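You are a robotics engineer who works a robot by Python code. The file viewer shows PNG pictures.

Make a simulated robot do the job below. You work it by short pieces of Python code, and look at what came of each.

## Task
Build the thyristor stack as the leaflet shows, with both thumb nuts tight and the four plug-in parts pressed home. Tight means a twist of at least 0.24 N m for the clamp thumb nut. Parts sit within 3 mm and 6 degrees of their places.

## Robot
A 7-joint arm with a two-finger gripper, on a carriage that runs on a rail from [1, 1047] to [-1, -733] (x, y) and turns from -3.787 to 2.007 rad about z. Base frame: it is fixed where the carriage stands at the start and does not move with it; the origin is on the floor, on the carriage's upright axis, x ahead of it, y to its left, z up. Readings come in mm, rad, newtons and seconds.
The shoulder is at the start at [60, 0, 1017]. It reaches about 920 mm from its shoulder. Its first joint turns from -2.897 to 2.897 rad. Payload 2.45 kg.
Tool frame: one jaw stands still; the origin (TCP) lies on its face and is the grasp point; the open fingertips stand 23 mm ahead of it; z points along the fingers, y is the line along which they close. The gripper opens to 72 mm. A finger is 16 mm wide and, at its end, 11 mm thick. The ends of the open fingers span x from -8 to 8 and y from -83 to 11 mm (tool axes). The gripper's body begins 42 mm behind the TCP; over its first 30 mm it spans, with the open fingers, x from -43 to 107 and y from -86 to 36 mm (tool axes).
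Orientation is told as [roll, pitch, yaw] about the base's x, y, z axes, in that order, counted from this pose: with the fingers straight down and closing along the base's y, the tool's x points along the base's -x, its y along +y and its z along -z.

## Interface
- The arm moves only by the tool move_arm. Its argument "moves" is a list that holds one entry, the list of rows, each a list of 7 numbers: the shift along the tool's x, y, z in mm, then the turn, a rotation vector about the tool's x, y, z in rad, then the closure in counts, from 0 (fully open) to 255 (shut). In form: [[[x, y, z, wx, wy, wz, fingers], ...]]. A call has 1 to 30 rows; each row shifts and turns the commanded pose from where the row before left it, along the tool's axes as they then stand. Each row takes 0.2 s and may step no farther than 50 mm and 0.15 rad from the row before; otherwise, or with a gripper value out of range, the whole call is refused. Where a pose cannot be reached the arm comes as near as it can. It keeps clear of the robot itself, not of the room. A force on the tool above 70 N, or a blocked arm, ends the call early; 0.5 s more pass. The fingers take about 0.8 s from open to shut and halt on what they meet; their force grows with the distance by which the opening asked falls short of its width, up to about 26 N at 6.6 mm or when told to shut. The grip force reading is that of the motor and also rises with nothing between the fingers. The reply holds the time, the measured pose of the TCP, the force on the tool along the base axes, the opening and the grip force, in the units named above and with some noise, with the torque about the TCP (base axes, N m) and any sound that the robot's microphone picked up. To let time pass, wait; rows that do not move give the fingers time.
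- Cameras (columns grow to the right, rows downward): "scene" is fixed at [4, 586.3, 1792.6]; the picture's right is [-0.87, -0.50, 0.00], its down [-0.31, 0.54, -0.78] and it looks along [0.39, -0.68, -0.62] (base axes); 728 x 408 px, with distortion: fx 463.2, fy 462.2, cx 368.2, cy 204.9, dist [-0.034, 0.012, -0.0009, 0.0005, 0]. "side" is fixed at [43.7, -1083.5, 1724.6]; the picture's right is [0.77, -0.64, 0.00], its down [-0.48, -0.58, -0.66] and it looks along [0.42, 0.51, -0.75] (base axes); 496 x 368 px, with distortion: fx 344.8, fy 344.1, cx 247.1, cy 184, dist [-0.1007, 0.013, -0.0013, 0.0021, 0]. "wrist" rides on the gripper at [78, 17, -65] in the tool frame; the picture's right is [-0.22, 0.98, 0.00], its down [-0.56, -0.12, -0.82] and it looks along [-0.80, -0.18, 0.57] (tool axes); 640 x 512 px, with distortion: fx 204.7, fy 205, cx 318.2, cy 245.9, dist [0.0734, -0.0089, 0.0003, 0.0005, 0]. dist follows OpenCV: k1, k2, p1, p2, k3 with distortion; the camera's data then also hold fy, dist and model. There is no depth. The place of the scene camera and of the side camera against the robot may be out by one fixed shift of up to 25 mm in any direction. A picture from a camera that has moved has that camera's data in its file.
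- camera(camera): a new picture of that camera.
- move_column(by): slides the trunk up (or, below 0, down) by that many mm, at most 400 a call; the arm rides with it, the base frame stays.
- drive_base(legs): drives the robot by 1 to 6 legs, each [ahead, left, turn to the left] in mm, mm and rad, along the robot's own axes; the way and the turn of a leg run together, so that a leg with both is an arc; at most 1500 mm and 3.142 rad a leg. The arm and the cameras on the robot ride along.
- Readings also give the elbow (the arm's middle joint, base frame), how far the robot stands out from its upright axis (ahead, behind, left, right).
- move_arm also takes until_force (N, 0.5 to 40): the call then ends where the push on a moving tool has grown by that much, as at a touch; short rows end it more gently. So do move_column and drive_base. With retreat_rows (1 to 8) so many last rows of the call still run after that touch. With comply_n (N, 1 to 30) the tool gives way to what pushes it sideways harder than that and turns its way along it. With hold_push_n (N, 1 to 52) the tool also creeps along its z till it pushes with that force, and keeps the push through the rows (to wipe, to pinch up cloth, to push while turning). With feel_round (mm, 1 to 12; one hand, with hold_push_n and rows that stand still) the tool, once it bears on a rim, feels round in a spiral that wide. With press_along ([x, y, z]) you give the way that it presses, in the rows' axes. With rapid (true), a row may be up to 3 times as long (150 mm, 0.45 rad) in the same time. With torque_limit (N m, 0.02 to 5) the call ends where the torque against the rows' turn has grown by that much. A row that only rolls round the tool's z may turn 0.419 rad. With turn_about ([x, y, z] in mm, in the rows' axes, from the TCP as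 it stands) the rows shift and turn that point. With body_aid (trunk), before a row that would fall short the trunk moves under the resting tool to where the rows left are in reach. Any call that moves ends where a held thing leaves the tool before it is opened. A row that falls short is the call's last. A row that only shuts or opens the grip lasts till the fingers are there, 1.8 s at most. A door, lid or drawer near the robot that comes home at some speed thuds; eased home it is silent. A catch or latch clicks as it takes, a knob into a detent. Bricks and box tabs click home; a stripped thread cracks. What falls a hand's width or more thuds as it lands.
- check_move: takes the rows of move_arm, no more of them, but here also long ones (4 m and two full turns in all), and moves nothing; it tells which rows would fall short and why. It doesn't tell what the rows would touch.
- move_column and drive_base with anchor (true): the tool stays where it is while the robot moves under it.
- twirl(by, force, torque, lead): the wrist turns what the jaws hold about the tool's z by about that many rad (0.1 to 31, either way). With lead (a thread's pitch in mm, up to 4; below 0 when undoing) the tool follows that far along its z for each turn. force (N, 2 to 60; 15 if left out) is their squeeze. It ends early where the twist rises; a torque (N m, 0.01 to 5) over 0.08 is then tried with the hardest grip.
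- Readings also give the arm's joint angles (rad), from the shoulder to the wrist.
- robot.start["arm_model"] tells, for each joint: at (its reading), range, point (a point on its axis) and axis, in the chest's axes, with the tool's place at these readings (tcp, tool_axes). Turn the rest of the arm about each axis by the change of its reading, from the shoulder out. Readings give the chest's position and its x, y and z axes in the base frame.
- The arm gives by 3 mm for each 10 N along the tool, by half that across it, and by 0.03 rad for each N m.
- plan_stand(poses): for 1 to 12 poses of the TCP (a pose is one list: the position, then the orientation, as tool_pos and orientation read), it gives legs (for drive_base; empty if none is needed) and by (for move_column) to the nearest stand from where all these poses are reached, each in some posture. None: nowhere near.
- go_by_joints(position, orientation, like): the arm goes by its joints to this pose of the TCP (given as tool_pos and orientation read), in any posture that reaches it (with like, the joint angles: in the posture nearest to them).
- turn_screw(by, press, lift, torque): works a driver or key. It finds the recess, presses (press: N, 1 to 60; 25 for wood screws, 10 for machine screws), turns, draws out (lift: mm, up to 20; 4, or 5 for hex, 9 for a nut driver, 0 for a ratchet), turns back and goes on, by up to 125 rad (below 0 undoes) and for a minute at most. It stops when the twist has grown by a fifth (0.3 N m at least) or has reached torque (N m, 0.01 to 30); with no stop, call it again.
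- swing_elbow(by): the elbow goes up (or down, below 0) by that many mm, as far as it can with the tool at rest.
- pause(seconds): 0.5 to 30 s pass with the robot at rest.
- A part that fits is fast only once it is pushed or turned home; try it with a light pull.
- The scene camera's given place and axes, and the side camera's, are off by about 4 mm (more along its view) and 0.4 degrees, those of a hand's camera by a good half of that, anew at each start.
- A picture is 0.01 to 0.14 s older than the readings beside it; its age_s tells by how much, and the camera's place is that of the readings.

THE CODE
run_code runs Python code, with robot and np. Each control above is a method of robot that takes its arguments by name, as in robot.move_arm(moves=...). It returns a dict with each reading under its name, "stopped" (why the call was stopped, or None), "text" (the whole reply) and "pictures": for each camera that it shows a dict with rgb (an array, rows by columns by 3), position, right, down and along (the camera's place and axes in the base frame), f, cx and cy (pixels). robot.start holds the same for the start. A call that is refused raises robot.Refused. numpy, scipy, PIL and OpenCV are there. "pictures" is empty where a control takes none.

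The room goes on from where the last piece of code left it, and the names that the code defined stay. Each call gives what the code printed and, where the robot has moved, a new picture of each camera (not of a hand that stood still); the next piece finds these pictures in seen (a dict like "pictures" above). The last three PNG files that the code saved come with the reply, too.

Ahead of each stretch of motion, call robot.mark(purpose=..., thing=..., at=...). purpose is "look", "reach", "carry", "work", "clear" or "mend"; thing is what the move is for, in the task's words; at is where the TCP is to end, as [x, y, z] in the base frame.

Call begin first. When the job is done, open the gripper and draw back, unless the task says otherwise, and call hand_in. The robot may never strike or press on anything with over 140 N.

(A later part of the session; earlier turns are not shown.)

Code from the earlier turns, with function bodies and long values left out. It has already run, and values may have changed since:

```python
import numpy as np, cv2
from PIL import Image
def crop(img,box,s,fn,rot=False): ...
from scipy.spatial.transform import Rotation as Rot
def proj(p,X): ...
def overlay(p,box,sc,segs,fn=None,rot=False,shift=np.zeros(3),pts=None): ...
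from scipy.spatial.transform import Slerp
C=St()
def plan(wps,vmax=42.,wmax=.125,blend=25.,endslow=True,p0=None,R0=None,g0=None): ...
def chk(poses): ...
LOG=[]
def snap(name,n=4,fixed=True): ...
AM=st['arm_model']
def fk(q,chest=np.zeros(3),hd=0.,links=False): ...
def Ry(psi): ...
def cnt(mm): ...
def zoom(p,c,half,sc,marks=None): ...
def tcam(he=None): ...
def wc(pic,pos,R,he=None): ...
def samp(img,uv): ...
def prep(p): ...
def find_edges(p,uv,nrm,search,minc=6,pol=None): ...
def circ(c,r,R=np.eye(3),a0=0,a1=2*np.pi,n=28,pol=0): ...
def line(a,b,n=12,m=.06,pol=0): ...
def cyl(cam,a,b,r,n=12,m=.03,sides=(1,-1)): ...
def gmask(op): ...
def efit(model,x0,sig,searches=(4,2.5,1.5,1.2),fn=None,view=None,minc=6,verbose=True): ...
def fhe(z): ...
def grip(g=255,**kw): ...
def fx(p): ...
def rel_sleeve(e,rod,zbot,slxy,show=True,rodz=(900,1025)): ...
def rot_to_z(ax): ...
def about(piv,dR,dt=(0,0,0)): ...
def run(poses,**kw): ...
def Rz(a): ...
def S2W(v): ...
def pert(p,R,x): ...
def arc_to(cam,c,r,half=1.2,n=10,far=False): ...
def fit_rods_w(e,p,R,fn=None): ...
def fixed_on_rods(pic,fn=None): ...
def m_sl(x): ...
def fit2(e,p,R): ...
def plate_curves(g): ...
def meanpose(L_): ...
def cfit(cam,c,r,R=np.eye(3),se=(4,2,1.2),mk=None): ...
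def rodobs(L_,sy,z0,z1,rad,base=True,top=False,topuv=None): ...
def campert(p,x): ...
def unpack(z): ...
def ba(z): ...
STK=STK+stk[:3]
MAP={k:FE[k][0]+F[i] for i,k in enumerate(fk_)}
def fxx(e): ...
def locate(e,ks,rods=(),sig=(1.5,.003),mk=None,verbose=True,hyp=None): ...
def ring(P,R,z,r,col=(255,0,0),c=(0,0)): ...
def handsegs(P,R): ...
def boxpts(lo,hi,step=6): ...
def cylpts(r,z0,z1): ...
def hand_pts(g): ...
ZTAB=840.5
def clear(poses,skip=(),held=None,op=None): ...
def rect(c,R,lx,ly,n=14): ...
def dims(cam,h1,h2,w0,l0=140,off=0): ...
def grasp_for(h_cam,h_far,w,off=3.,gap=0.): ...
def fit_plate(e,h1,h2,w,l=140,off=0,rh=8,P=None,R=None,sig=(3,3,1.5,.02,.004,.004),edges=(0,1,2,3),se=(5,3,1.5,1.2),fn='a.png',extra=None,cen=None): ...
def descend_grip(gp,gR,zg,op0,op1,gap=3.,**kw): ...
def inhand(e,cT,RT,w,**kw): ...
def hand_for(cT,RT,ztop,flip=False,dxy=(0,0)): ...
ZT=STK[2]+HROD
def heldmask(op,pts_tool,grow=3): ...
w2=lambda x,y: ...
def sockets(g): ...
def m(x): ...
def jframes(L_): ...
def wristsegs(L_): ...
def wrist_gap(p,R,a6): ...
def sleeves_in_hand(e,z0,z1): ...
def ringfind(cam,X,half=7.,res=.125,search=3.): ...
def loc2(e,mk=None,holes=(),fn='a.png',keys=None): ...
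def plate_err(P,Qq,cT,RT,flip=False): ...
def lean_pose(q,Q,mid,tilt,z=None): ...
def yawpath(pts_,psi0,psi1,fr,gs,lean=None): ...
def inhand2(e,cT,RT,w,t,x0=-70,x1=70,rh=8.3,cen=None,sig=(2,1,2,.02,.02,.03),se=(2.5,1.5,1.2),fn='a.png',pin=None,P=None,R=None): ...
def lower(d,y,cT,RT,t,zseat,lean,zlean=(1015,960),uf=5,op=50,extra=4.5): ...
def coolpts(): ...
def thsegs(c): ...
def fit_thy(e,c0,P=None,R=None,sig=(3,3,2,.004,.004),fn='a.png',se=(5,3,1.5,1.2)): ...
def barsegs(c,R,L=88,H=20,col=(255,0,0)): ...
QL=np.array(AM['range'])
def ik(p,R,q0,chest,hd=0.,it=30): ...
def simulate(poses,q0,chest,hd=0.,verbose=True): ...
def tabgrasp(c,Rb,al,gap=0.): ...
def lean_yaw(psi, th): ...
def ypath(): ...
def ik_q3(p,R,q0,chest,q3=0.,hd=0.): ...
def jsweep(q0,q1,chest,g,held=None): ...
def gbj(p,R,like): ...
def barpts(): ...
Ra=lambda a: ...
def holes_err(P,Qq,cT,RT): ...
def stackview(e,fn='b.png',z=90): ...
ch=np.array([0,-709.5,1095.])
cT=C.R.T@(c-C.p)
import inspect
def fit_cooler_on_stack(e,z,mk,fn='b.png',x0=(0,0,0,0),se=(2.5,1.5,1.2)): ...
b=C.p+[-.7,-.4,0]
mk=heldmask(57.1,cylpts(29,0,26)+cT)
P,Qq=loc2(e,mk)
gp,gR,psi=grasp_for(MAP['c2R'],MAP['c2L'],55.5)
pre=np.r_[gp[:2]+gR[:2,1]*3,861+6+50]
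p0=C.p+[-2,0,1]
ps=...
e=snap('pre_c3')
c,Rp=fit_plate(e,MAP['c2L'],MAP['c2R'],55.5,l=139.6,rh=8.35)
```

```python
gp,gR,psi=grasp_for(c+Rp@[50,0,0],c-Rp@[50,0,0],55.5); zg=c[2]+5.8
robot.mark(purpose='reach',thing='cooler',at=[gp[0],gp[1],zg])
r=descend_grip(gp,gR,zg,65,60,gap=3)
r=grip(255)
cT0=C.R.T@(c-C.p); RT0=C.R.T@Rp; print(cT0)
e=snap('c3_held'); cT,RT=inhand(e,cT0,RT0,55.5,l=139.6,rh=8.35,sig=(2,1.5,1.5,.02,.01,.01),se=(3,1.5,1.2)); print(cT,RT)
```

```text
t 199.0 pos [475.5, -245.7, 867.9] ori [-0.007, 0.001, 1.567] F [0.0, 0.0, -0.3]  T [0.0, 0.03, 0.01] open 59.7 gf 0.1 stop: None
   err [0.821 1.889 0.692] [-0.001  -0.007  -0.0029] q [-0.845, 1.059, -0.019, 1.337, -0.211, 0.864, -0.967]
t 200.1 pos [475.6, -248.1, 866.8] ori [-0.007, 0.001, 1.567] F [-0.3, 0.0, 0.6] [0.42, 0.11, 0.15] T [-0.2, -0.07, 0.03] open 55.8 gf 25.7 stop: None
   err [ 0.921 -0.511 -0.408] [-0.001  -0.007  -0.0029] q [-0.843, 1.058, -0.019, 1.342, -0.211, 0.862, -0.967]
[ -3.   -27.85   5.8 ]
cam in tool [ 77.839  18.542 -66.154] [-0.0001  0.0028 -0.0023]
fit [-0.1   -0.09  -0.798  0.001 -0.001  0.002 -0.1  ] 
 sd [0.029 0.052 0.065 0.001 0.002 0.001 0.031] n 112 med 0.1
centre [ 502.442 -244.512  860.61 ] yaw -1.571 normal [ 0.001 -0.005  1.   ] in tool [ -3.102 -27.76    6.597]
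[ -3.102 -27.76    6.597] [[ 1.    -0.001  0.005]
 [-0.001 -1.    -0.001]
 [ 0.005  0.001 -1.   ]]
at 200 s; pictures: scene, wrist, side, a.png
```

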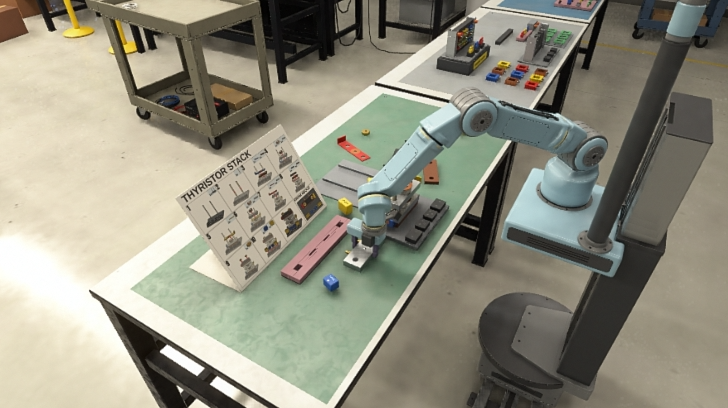

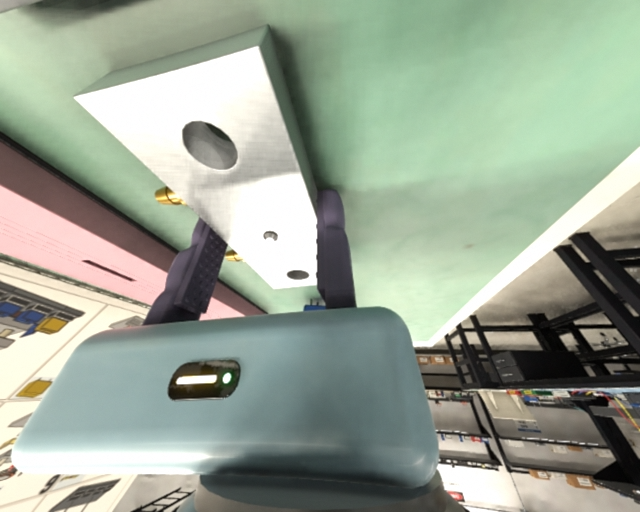

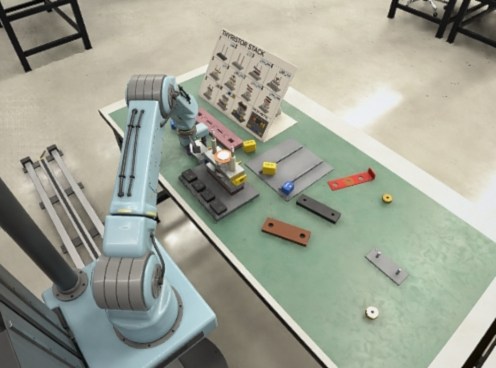

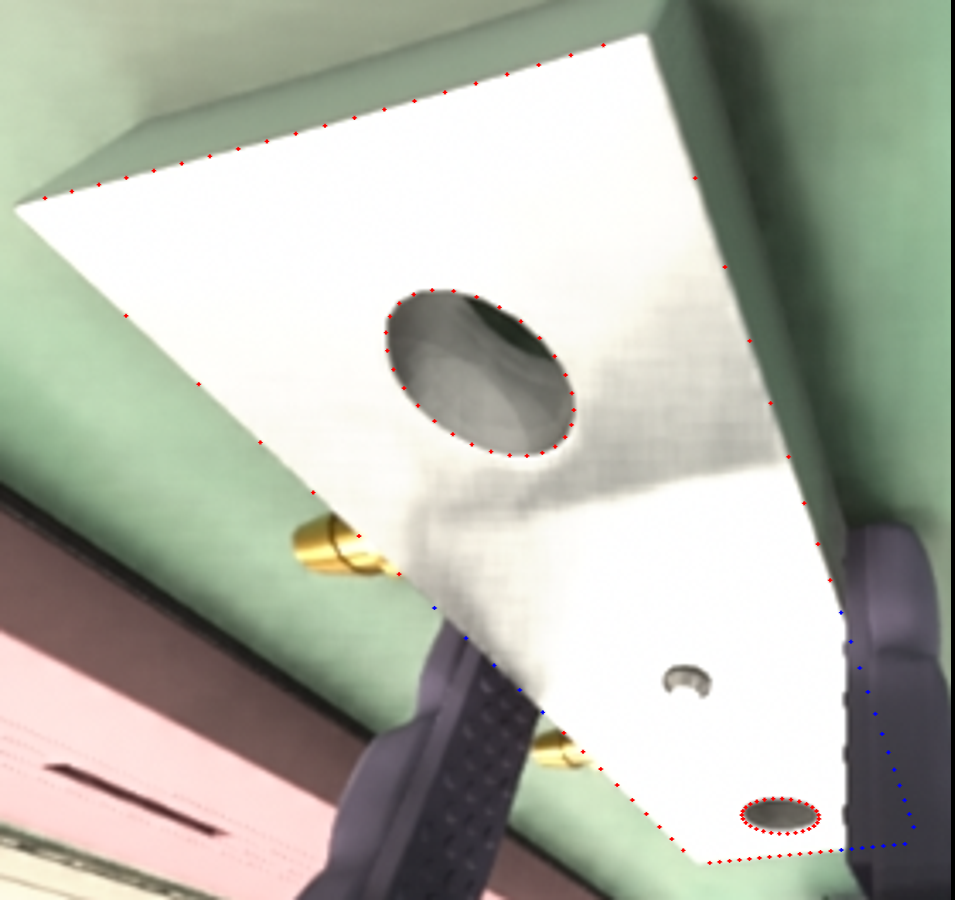

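```python
RT=RT@Rot.from_rotvec(RT.T@np.cross(RT[:,2],[0,0,-1.])*.6).as_matrix()
hp,hR=hand_for(cT,RT,ZT+20+9); hp=hp-[-.5,1,0]; print(hp)
held=coolpts()@RT.T+cT
ps=plan([(C.p+[0,0,40],None,255),([470,-268,1040],None,255),([465,-300,1098],None,255),(hp+[0,20,12],hR,255),(hp,hR,255)])
clear(ps,held=held,op=55.8); simulate(ps,C.last['joint angles'],ch)
robot.mark(purpose='carry',thing='cooler',at=hp.tolist())
r=run(ps)
e=snap('c3_over'); mk=heldmask(55.8,held); P,Qq=loc2(e,mk)
cT,RT=inhand(e,cT,RT,55.5,l=139.6,rh=8.35,sig=(1,1,1,.01,.01,.01),se=(2,1.5,1.2))
d,y=plate_err(P,Qq,cT,RT)
```

```text
[ 458.929 -446.029 1081.293]
clear: [(('held', 'table'), 6.3), (('held', 'rod'), 8.0), (('fixed', 'table'), 11.0), (('moving', 'table'), 11.0), (('cam', 'rod'), 25.5)]
q end [-0.622  0.441 -0.05   1.842 -0.242  1.004 -1.261] min [-0.848  0.441 -0.05   1.343 -0.323  0.907 -1.261] max [-0.622  1.02  -0.015  1.842 -0.221  1.242 -0.983] err 0.0 arm-rod 85.5 end 161.7
t 202.7 pos [459.5, -446.8, 1082.7] ori [0.001, -0.001, 1.553] F [0.1, 0.3, -3.8]  T [0.01, 0.14, -0.02] open 55.8 gf 25.4 stop: None
   err [ 0.571 -0.771  1.407] [0.0028 0.0014 0.0003] q [-0.618, 0.44, -0.056, 1.845, -0.236, 1.0, -1.269]
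cam in tool [ 77.763  17.681 -63.36 ] [ 0.0006  0.0032 -0.0024]
n 6 res px [0.05 0.1  0.13 0.14 0.04 0.07] sd [0.391 0.393 0.487]
located [ 458.699 -445.254 1082.103] minus cmd [-0.23   0.775  0.81 ] [0.003 0.002 0.002]
fit [-0.015  0.054 -0.158  0.     0.001  0.001 -0.191] 
 sd [0.029 0.051 0.065 0.001 0.002 0.001 0.03 ] n 112 med 0.12
centre [ 486.798 -443.426 1074.544] yaw -1.5878 normal [-0.001 -0.001  1.   ] in tool [ -3.118 -27.814   6.755]
plate vs stack [  0.308  -0.13  215.161] yaw err 0.0026 normal [ 0.    -0.004  1.   ]
at 203 s; pictures: scene, wrist, side, a.png
```

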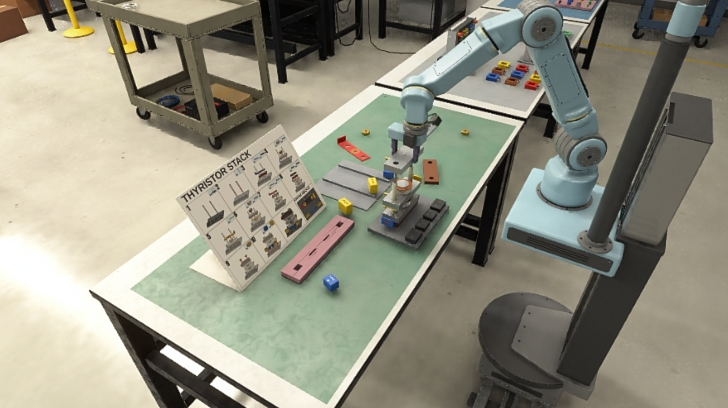

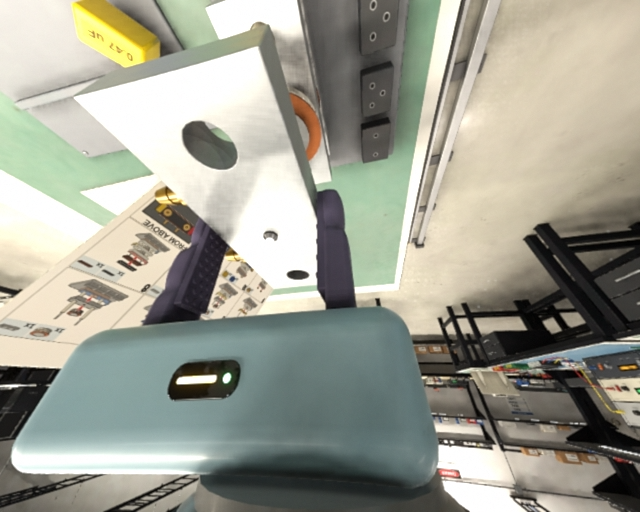

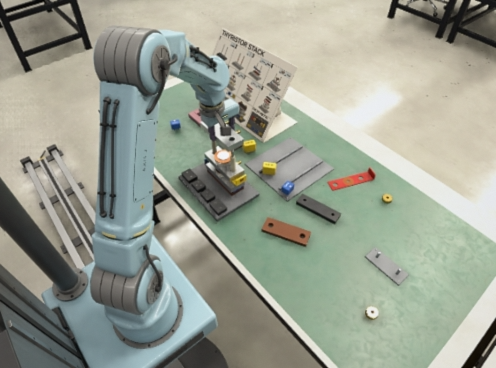

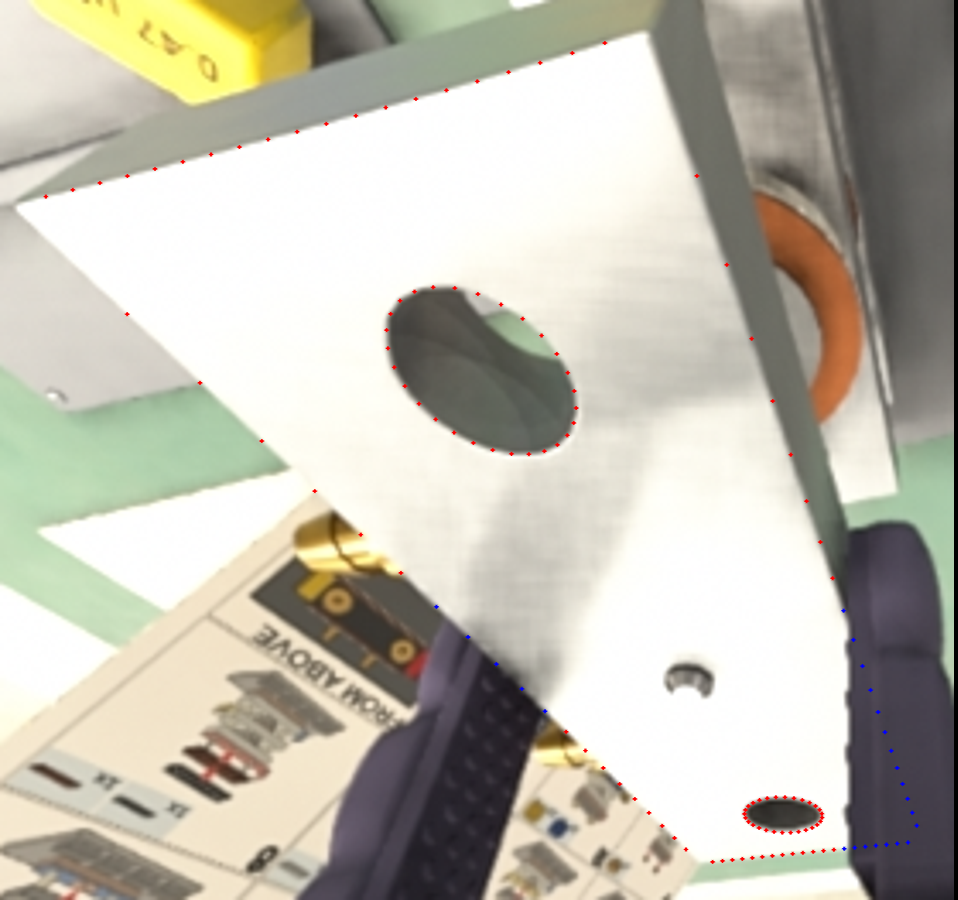

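```python
zseat=STK[2]+134+cT[2]-.3
robot.mark(purpose='carry',thing='cooler',at=[C.p[0],C.p[1],zseat])
r=lower(d-[0.1,0.2,0],y,cT,RT,20,zseat,0.,uf=6,op=55.8)
e=snap('c3_seat'); mk=heldmask(55.8,held); P,Qq=loc2(e,mk)
cT,RT=inhand(e,cT,RT,55.5,l=139.6,rh=8.35,sig=(1,1,1,.01,.01,.01),se=(2,1.5,1.2))
d,y=plate_err(P,Qq,cT,RT)
```

```text
clear: [(('box', 'rod'), 11.7), (('body', 'rod'), 19.5), (('flange', 'rod'), 30.5), (('strut', 'rod'), 31.8), (('cam', 'rod'), 37.1)]
t 207.2 pos [459.6, -444.8, 1000.3] ori [-0.006, -0.001, 1.554] F [-0.5, -0.4, -2.4]  T [-0.05, 0.03, -0.02] open 55.8 gf 25.5 stop: stopped in row 10: the force on the tool changed by as much as was asked; the commanded pose now lies on the row's line, as far along as the tool got
   >> ['']
   cmd now [ 458.715 -445.628 1000.3  ]
cam in tool [ 77.348  17.609 -65.684] [-0.0001  0.0046 -0.0004]
n 7 res px [0.14 0.16 0.03 0.22 0.01 0.01 0.  ] sd [0.253 0.216 0.305]
located [ 458.782 -443.672 1000.794] minus cmd [0.067 1.956 0.494] [ 0.001 -0.005  0.004]
fit [ 0.063  0.024  0.031 -0.001  0.001 -0.001 -0.265] 
 sd [0.034 0.054 0.077 0.001 0.002 0.001 0.034] n 102 med 0.14
centre [ 486.612 -443.16   993.582] yaw -1.5909 normal [-0.001 -0.     1.   ] in tool [ -3.055 -27.838   6.725]
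plate vs stack [  0.459   1.362 134.062] yaw err 0.0015 normal [-0.006 -0.002  1.   ]
at 207 s; pictures: scene, wrist, side, a.png
```

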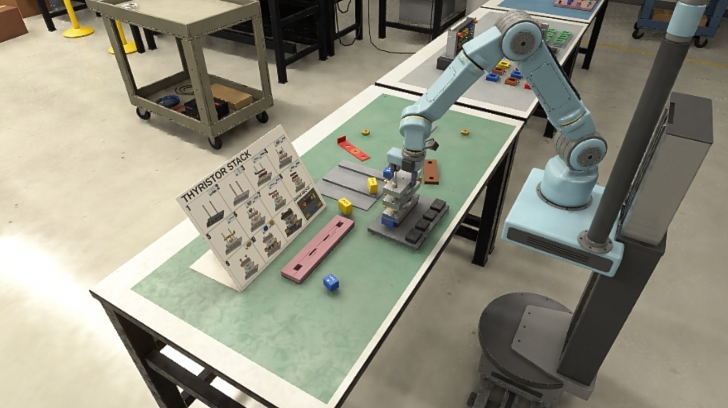

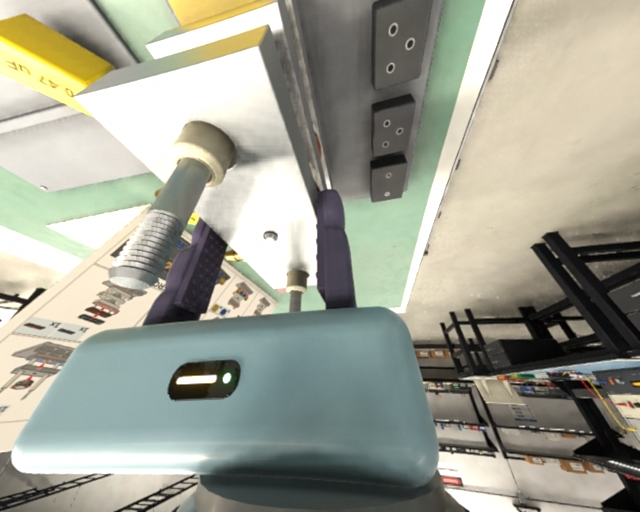

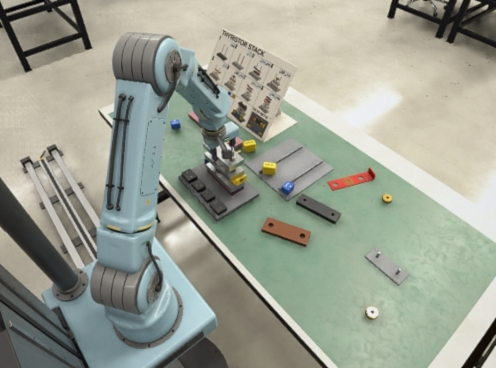

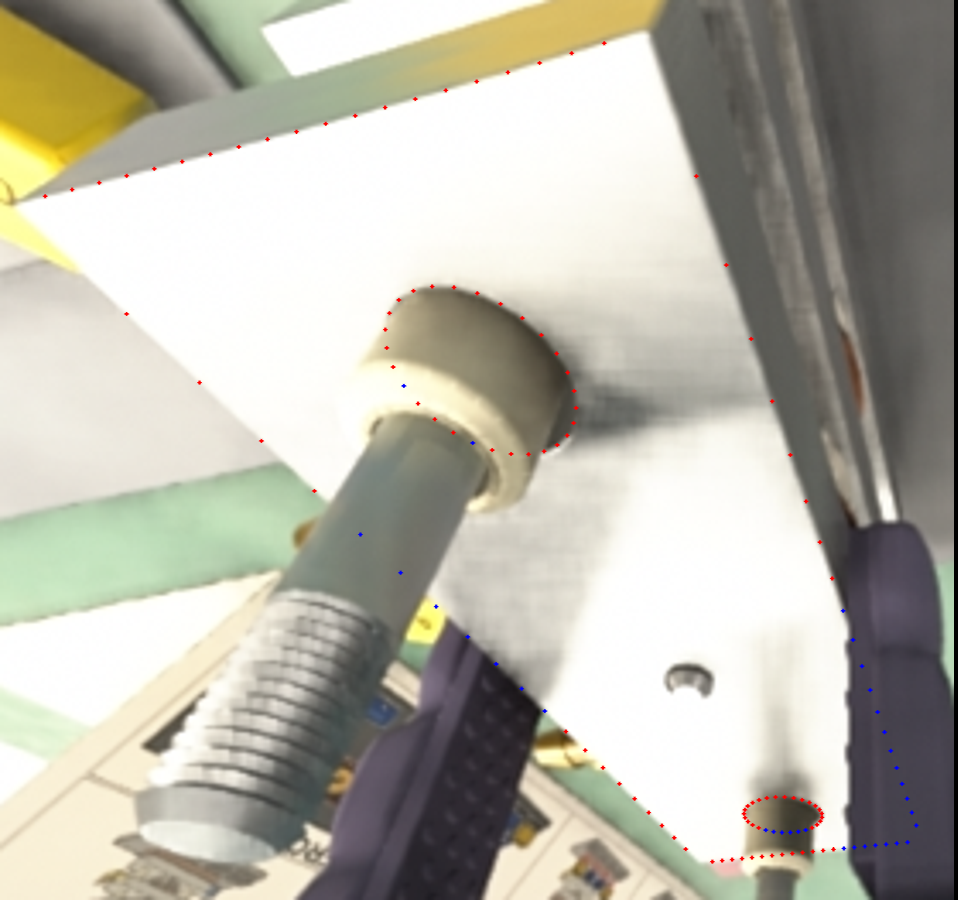

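```python
for L_ in LOG: 
    r_=L_['r']; print(L_['name'],r_['tool_pos'],r_['orientation'],r_['opening'],r_.get('joint angles'))
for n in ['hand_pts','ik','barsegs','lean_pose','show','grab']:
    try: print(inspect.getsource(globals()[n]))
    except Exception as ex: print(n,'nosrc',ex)
print(AM); print(ZTAB,QL)
print({k:(v.min(0),v.max(0)) for k,v in hand_pts(cnt(40)).items()})
```

```text
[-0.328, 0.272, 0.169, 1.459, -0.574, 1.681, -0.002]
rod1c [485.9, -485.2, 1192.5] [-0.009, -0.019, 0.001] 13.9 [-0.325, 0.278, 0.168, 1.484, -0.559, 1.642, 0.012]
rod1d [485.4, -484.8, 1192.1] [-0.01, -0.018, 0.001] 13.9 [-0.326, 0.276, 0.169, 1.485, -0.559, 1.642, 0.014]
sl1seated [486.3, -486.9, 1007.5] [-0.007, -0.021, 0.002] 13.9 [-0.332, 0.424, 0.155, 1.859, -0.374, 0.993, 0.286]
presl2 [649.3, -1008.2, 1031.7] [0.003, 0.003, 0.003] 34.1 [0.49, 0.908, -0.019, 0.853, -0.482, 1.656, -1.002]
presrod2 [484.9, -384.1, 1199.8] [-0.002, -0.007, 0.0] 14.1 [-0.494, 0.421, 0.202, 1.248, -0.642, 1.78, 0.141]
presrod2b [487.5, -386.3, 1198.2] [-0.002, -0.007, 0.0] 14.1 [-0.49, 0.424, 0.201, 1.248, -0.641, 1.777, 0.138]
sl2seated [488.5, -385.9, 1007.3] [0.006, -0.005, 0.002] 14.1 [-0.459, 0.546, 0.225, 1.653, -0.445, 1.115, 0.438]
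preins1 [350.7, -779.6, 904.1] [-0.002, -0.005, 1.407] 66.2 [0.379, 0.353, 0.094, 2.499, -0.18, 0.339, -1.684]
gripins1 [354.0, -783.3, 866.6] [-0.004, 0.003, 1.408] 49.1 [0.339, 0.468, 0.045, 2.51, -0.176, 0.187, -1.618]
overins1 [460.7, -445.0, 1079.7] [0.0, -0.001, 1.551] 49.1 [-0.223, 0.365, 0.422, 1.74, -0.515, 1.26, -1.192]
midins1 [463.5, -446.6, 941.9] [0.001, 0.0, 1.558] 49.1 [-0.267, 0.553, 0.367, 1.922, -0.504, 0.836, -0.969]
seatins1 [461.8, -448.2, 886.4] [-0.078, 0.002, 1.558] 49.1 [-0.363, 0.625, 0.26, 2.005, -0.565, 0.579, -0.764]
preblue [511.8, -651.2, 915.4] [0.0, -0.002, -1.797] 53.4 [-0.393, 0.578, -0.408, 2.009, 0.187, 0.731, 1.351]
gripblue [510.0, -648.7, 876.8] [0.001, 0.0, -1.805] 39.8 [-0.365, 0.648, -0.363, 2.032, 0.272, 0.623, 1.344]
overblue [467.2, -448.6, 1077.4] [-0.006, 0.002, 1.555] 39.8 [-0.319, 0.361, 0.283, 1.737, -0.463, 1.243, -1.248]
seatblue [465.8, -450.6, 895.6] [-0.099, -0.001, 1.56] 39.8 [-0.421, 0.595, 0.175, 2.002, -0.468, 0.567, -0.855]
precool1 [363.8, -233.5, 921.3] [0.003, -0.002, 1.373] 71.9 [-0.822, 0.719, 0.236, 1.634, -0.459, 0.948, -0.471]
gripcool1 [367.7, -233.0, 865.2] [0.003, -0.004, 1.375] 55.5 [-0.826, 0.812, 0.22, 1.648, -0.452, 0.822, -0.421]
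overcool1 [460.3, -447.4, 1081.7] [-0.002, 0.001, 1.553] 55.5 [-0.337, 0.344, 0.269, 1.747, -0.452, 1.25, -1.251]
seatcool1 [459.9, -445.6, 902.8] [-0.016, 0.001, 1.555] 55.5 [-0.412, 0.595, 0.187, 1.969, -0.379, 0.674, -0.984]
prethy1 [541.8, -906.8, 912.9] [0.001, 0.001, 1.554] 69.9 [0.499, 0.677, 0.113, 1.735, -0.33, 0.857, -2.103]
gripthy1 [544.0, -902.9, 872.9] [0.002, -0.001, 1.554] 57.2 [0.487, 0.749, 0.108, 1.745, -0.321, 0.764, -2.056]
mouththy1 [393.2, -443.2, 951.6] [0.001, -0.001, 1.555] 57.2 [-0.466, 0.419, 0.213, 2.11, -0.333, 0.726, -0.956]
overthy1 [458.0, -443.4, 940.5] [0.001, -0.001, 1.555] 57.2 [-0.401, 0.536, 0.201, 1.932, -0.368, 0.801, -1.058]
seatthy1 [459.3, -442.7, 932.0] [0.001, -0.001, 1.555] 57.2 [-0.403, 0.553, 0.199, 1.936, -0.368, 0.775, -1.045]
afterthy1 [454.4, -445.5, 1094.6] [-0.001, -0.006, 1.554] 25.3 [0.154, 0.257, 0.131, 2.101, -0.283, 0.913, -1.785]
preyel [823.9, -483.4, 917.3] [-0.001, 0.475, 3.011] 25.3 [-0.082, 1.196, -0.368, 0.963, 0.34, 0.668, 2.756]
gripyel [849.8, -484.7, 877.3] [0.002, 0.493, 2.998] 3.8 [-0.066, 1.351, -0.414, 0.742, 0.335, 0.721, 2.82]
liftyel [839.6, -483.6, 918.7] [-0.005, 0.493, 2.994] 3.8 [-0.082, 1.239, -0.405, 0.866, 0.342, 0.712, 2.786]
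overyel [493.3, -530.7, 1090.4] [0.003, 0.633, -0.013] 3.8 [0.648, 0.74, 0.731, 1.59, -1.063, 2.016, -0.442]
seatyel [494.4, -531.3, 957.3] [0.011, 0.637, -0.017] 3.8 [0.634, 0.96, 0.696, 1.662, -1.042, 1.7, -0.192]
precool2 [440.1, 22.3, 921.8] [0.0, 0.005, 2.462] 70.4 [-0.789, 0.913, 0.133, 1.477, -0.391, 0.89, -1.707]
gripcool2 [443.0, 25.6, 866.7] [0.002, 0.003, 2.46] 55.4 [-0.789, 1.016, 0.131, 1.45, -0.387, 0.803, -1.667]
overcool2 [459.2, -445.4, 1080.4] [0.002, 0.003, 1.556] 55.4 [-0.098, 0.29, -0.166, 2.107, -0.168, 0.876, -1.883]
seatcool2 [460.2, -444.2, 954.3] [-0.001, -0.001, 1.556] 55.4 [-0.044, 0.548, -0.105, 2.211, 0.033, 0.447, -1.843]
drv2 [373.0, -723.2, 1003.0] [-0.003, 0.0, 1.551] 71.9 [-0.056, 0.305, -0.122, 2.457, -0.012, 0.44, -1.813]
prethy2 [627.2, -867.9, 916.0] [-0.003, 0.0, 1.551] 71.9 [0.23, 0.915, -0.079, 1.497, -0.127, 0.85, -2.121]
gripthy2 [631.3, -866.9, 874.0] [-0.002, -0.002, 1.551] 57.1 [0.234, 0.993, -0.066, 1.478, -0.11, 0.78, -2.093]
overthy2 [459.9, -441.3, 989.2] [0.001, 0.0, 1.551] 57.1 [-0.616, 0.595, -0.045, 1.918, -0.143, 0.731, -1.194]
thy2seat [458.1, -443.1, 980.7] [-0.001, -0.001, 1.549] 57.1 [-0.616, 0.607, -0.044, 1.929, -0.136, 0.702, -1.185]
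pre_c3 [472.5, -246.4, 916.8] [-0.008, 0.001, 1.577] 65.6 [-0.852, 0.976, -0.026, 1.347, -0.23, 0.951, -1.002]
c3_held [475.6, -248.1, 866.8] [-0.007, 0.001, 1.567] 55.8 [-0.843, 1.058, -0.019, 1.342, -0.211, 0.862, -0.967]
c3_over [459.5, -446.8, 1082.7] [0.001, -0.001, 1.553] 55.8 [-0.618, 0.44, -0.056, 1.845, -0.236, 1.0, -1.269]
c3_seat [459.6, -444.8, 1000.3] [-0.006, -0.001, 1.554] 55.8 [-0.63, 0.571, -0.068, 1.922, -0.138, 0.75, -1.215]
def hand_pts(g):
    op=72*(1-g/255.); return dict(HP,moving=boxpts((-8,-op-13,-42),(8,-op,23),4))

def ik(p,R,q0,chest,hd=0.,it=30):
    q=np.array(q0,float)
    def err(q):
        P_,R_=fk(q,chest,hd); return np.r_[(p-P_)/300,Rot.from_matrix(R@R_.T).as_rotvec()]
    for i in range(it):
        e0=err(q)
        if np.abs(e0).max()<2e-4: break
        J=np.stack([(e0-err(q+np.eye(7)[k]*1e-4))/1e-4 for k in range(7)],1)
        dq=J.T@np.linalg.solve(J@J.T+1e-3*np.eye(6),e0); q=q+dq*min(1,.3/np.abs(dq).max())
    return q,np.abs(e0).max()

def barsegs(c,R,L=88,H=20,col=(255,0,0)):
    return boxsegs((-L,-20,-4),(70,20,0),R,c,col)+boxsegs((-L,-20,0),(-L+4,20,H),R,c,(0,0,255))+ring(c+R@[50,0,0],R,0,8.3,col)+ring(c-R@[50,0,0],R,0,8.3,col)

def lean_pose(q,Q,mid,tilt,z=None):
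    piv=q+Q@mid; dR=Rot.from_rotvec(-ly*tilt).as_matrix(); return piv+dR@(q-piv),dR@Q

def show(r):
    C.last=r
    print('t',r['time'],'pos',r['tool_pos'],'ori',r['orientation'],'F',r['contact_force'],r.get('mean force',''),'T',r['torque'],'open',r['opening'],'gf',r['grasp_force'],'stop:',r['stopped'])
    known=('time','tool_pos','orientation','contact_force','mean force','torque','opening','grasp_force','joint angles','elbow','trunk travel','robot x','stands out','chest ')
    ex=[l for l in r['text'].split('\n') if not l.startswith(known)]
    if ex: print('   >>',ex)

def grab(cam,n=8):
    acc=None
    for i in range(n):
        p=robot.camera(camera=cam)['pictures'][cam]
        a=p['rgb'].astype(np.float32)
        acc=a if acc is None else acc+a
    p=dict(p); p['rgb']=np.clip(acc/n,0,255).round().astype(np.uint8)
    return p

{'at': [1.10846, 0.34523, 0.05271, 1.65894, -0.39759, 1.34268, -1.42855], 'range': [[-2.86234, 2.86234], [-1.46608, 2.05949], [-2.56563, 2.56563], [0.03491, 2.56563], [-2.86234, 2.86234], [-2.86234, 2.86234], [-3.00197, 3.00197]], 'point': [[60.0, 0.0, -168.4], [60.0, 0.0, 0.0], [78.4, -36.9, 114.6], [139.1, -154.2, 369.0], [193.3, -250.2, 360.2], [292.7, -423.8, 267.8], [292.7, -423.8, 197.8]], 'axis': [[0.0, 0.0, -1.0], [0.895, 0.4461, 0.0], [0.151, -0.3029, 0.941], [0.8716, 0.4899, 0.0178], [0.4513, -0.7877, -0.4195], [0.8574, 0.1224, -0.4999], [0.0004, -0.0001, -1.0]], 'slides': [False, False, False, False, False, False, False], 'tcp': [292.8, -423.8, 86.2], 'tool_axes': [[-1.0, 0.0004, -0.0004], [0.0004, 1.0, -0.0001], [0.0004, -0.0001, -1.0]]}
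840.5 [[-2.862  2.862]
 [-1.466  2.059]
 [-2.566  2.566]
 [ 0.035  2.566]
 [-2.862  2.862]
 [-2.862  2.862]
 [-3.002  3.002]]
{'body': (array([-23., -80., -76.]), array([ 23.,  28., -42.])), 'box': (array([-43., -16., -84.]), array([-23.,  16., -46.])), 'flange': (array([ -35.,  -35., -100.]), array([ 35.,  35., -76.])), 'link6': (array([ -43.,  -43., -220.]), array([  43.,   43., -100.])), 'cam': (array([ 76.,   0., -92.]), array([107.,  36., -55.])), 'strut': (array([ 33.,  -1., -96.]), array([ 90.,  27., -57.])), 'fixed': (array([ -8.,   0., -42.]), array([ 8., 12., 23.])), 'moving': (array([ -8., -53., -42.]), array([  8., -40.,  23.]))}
at 207 s; pictures: none, as the robot has not moved
```

```python
ch=np.array([0,-709.5,1095.])
rc=(MAP['r1']+MAP['r2'])/2; ex=(MAP['r1']-MAP['r2']); ex/=np.linalg.norm(ex)   # bar x axis: away from the tab
RR=np.stack([ex,np.cross([0,0,1],ex),[0,0,1]],1)
def red_grasp(c,Rb,th,s,gap=0.,tipgap=.5):
    """fingertip centre over bar-x = s; leaning th outward; lowest corner tipgap above the table"""
    psi=np.arctan2(-Rb[1,0],-Rb[0,0]); R=lean_yaw(psi,-th)
    tip=c+Rb@[s,0,0]+R[:,1]*(19.9+gap); tip[2]=c[2]-4+tipgap+8*np.sin(th)
    return tip-R[:,2]*23,R,psi
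q0=np.array(C.last['joint angles'])
for s_ in (0,-6,-12):
  for th in (.14,.18,.22,.26):
    p_,R_,psi=red_grasp(rc,RR,th,s_)
    q,er=ik_q3(p_,R_,[0,1.3,0,.6,0,1,0],ch); print(s_,th,p_.round(1),q.round(2),round(er,4))
Lb_=[L_ for L_ in LOG if L_['name']=='gripblue'][0]
crop(Lb_['w']['rgb'],(150,150,400,330),6,'a.png')
s_,d_=fxx(LOG[-1]); ims=[]
for cam in (s_,d_):
    u=proj(cam,rc)[0]; ims.append(overlay(cam,(int(u[0])-40,int(u[1])-30,int(u[0])+40,int(u[1])+30),10,barsegs(rc,RR,L=92)))
Image.fromarray(np.hstack(ims)).save('b.png')
```

```text
0 0.14 [ 819.3 -683.2  864.6] [-0.05  1.55  0.    0.21 -0.49  1.48  0.01] 0.0104
0 0.18 [ 818.5 -682.9  864.7] [-0.05  1.47 -0.    0.39 -0.45  1.32  0.09] 0.0
0 0.22 [ 817.6 -682.5  864.9] [-0.06  1.4  -0.    0.55 -0.43  1.17  0.16] 0.0
0 0.26 [ 816.8 -682.2  865. ] [-0.06  1.36 -0.    0.65 -0.42  1.05  0.23] 0.0
-6 0.14 [ 824.9 -685.4  864.6] [-0.04  1.55  0.    0.21 -0.49  1.47  0.01] 0.0238
-6 0.18 [ 824.  -685.1  864.7] [-0.05  1.55  0.    0.21 -0.49  1.44  0.03] 0.0059
-6 0.22 [ 823.2 -684.7  864.9] [-0.05  1.45 -0.    0.44 -0.45  1.24  0.13] 0.0
-6 0.26 [ 822.4 -684.4  865. ] [-0.06  1.39 -0.    0.57 -0.43  1.1   0.2 ] 0.0
-12 0.14 [ 830.5 -687.6  864.6] [-0.04  1.55  0.    0.21 -0.48  1.46  0.01] 0.0373
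-12 0.18 [ 829.6 -687.2  864.7] [-0.05  1.55  0.    0.21 -0.49  1.43  0.03] 0.0194
-12 0.22 [ 828.8 -686.9  864.9] [-0.05  1.55  0.    0.21 -0.49  1.4   0.06] 0.0016
-12 0.26 [ 828.  -686.6  865. ] [-0.06  1.43 -0.    0.48 -0.45  1.17  0.17] 0.0
at 207 s; pictures: a.png, b.png
```

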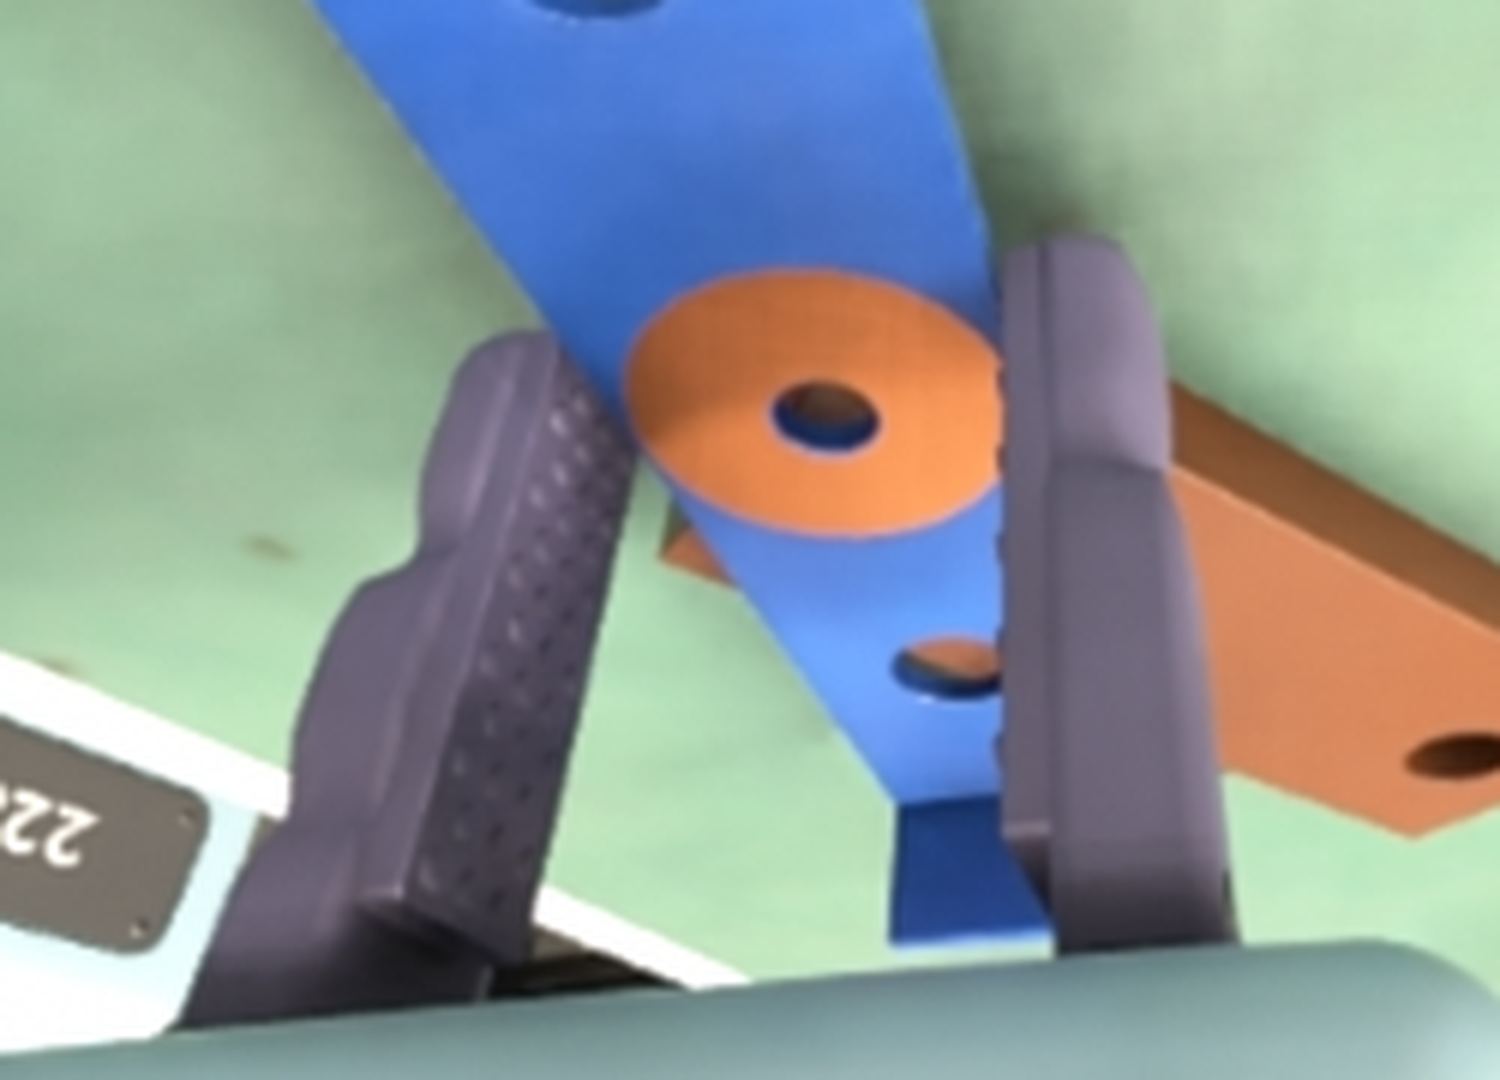

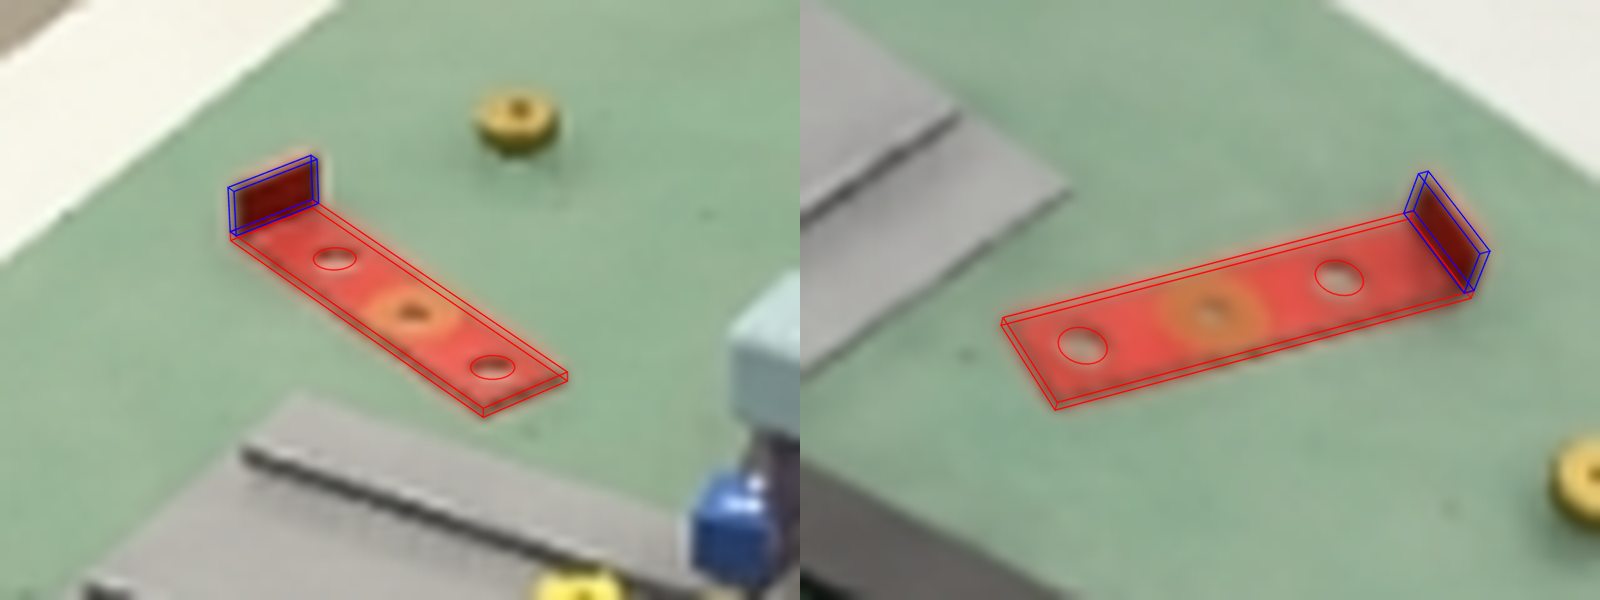

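```python
TH=.22; SG=-4
gp,gR,psi=red_grasp(rc,RR,TH,SG,gap=4)
pre=gp+[-3,0,42]
p0=C.p+[-2,-.6,1]
ps=[(C.p+[0,-.6,0],C.R.copy(),255),(C.p+[0,-.6,0],C.R.copy(),cnt(61)),(C.p+[-1,-.6,0],C.R.copy(),cnt(63)),(p0,C.R.copy(),cnt(63))]
Rm=Slerp([0,1],Rot.from_matrix([C.R,gR]))
ps+=plan([(np.r_[p0[:2],1062],None,cnt(63)),([540,-475,1070],Rm(.2).as_matrix(),cnt(60)),([765,-660,975],Rm(.93).as_matrix(),cnt(52)),(pre,gR,cnt(50))],p0=p0,R0=C.R,g0=cnt(63),wmax=.135)
clear(ps); simulate(ps,C.last['joint angles'],ch); chk(ps)
```

```text
clear: [(('box', 'rod'), 11.8), (('body', 'rod'), 18.9), (('fixed', 'rod'), 21.9), (('moving', 'rod'), 33.3), (('flange', 'rod'), 34.0)]
q end [-0.192  1.385 -0.586  0.54   0.174  1.288 -0.068] min [-0.64   0.481 -0.586  0.54  -0.198  0.757 -1.258] max [-0.192  1.385 -0.067  1.926  0.198  1.288 -0.068] err 0.0001 arm-rod 84.4 end 121.6
23 every row is in reach
at 207 s; pictures: scene, wrist, side
```

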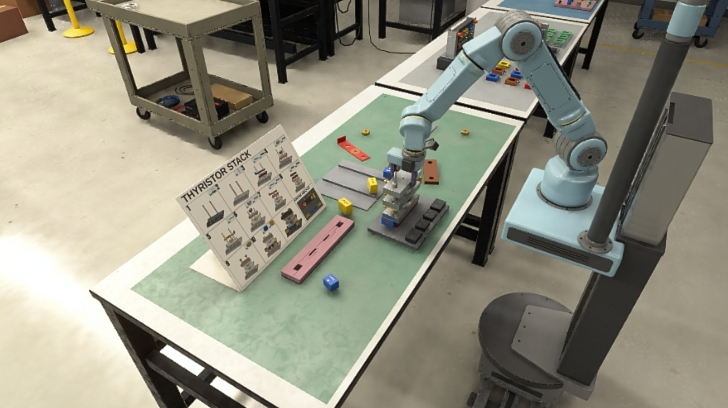

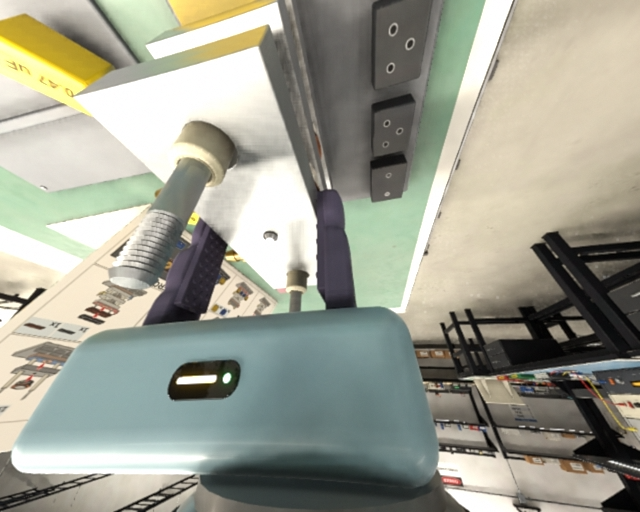

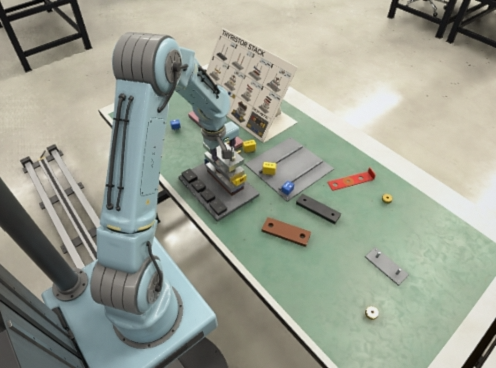

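```python
robot.mark(purpose='clear',thing='cooler',at=[p0[0],p0[1],1062])
r=run(ps[:4])
robot.mark(purpose='reach',thing='red busbar',at=pre.tolist())
r=run(ps[4:])
e=snap('pre_red',n=6)
cT0=C.R.T@(rc-C.p); RT0=C.R.T@RR
cTr,RTr=inhand2(e,cT0,RT0,39.8,4,x0=-90,cen=18.5,sig=(3,3,2,.02,.01,.01),se=(5,3,1.5,1.2))
c=C.p+C.R@cTr; Rp=C.R@RTr; print(c,Rp)
```

```text
t 208.9 pos [457.9, -446.1, 1000.9] ori [-0.007, 0.0, 1.551] F [0.1, -0.2, 0.0]  T [0.02, -0.02, 0.02] open 62.9 gf 0.1 stop: None
   err [ 1.185  0.128 -0.4  ] [ 0.0017 -0.0066  0.0008] q [-0.63, 0.565, -0.068, 1.93, -0.138, 0.747, -1.213]
t 213.3 pos [819.8, -680.1, 907.2] ori [0.006, -0.222, -0.375] F [0.8, 0.4, 0.1]  T [-0.02, 0.03, 0.02] open 51.0 gf 0.0 stop: None
   err [0.001 0.168 0.34 ] [ 0.0047 -0.004   0.0004] q [-0.182, 1.377, -0.553, 0.555, 0.154, 1.267, -0.061]
cam in tool [ 77.894  15.618 -65.672] [-0.0013  0.0022 -0.0027]
fit [-1.416  0.171  0.017 -0.002  0.01   0.004  0.243  0.468] 
 sd [0.089 0.055 0.133 0.001 0.004 0.002 0.02  0.043] n 116 med 0.12
in tool [  8.575 -22.975  62.305] x axis [ 0.977  0.002 -0.215] normal [-0.214  0.01  -0.977]
[ 816.271 -703.564  844.186] [[-0.93  -0.367  0.   ]
 [ 0.367 -0.93   0.011]
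 [-0.004  0.01   1.   ]]
at 213 s; pictures: scene, wrist, side, a.png
```

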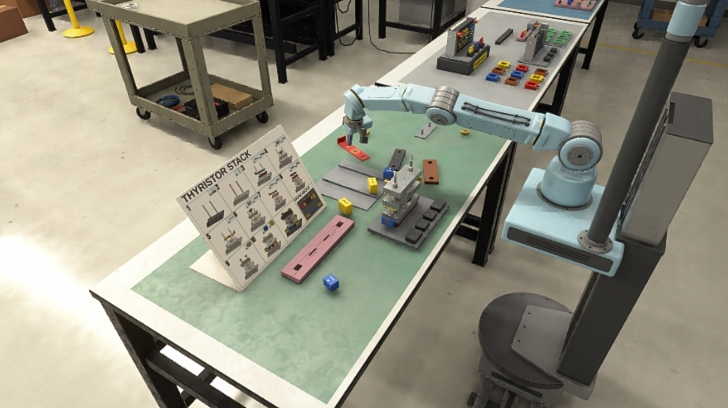

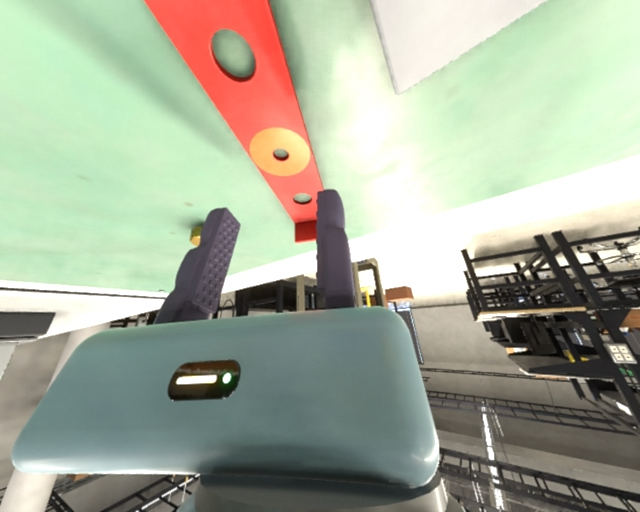

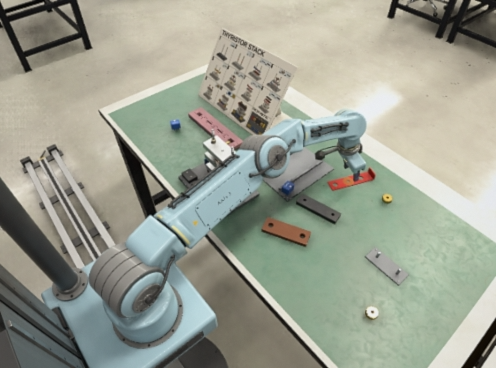

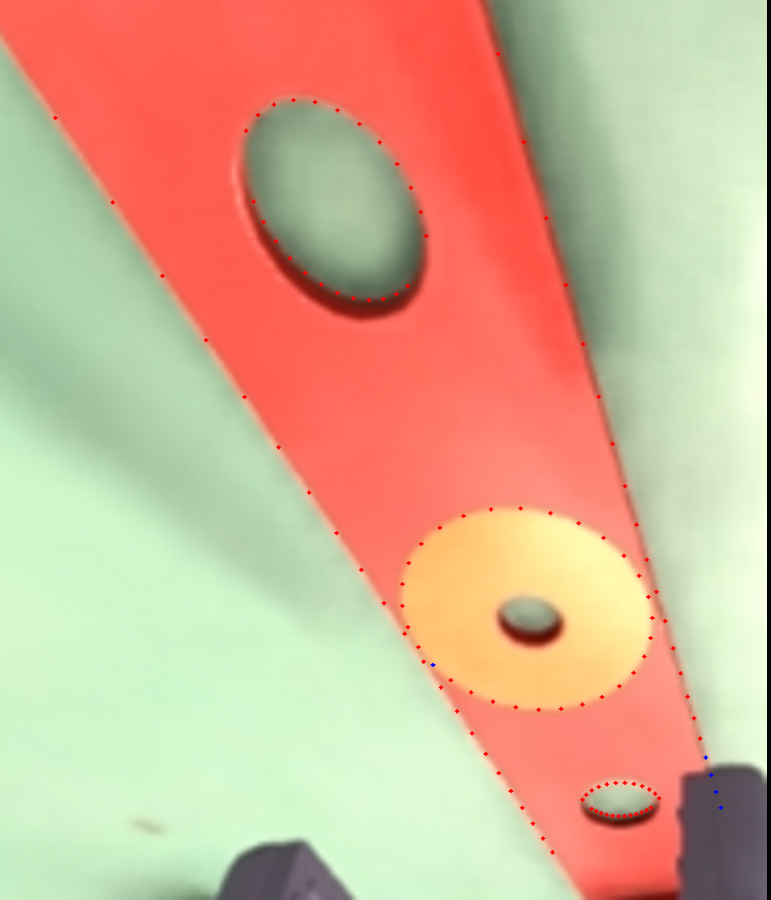

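```python
yw=np.arctan2(Rp[1,0],Rp[0,0]); Rb=Rz(yw)
gp,gR,psi=red_grasp(c,Rb,TH,SG,tipgap=.45); ty=gR[:,1]
gR=Rot.from_rotvec(-Rb[:,0]*-.003).as_matrix()@gR
robot.mark(purpose='reach',thing='red busbar',at=gp.tolist())
ps=[(gp+ty*3+[0,0,26],gR,cnt(48)),(gp+ty*2.5+[0,0,10],gR,cnt(46)),(gp+ty*1.5+[0,0,3],gR,cnt(45))]
r=run(ps)
r=run([(gp+ty*.6+[0,0,1],gR,cnt(45)),(gp+ty*.3,gR,cnt(45))],until_force=3)
e=snap('at_red',n=6,fixed=False)
cTr,RTr=inhand2(e,C.R.T@(c-C.p),C.R.T@Rb,39.8,4,x0=-90,cen=18.5,sig=(2,2,2,.02,.01,.01),se=(3,1.5,1.2))
for nm,X in (('fixed +x',[8,0,23]),('fixed -x',[-8,0,23]),('moving +x',[8,-45,23]),('moving -x',[-8,-45,23])): print(nm,RTr.T@(np.array(X)-cTr))
```

```text
t 214.7 pos [822.8, -684.1, 869.2] ori [0.002, -0.223, -0.378] F [0.5, 1.0, -0.9]  T [-0.01, 0.0, 0.0] open 45.0 gf 0.0 stop: None
   err [-0.378 -0.816  1.373] [ 0.0035 -0.0046 -0.0017] q [-0.155, 1.466, -0.548, 0.461, 0.152, 1.26, -0.028]
t 215.6 pos [822.1, -685.9, 865.9] ori [0.002, -0.223, -0.378] F [0.0, -0.8, -0.2]  T [0.0, -0.06, 0.01] open 45.0 gf 0.0 stop: None
   err [-0.637 -1.5    1.073] [ 0.0035 -0.0046 -0.0017] q [-0.154, 1.47, -0.546, 0.463, 0.154, 1.253, -0.028]
cam in tool [ 79.095  17.742 -65.684] [-0.0001  0.0035 -0.0002]
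fit [ 0.9    0.056 -0.016  0.003 -0.005 -0.     0.485  0.348] 
 sd [0.053 0.05  0.063 0.001 0.002 0.001 0.026 0.05 ] n 115 med 0.15
in tool [  4.405 -20.194  20.245] x axis [ 0.976 -0.003 -0.218] normal [-0.218 -0.008 -0.976]
fixed +x [  2.855 -20.172  -3.641]
fixed -x [-12.759 -20.162  -0.147]
moving +x [ 2.969 24.826 -3.269]
moving -x [-12.645  24.837   0.225]
at 216 s; pictures: scene, wrist, side, a.png
```

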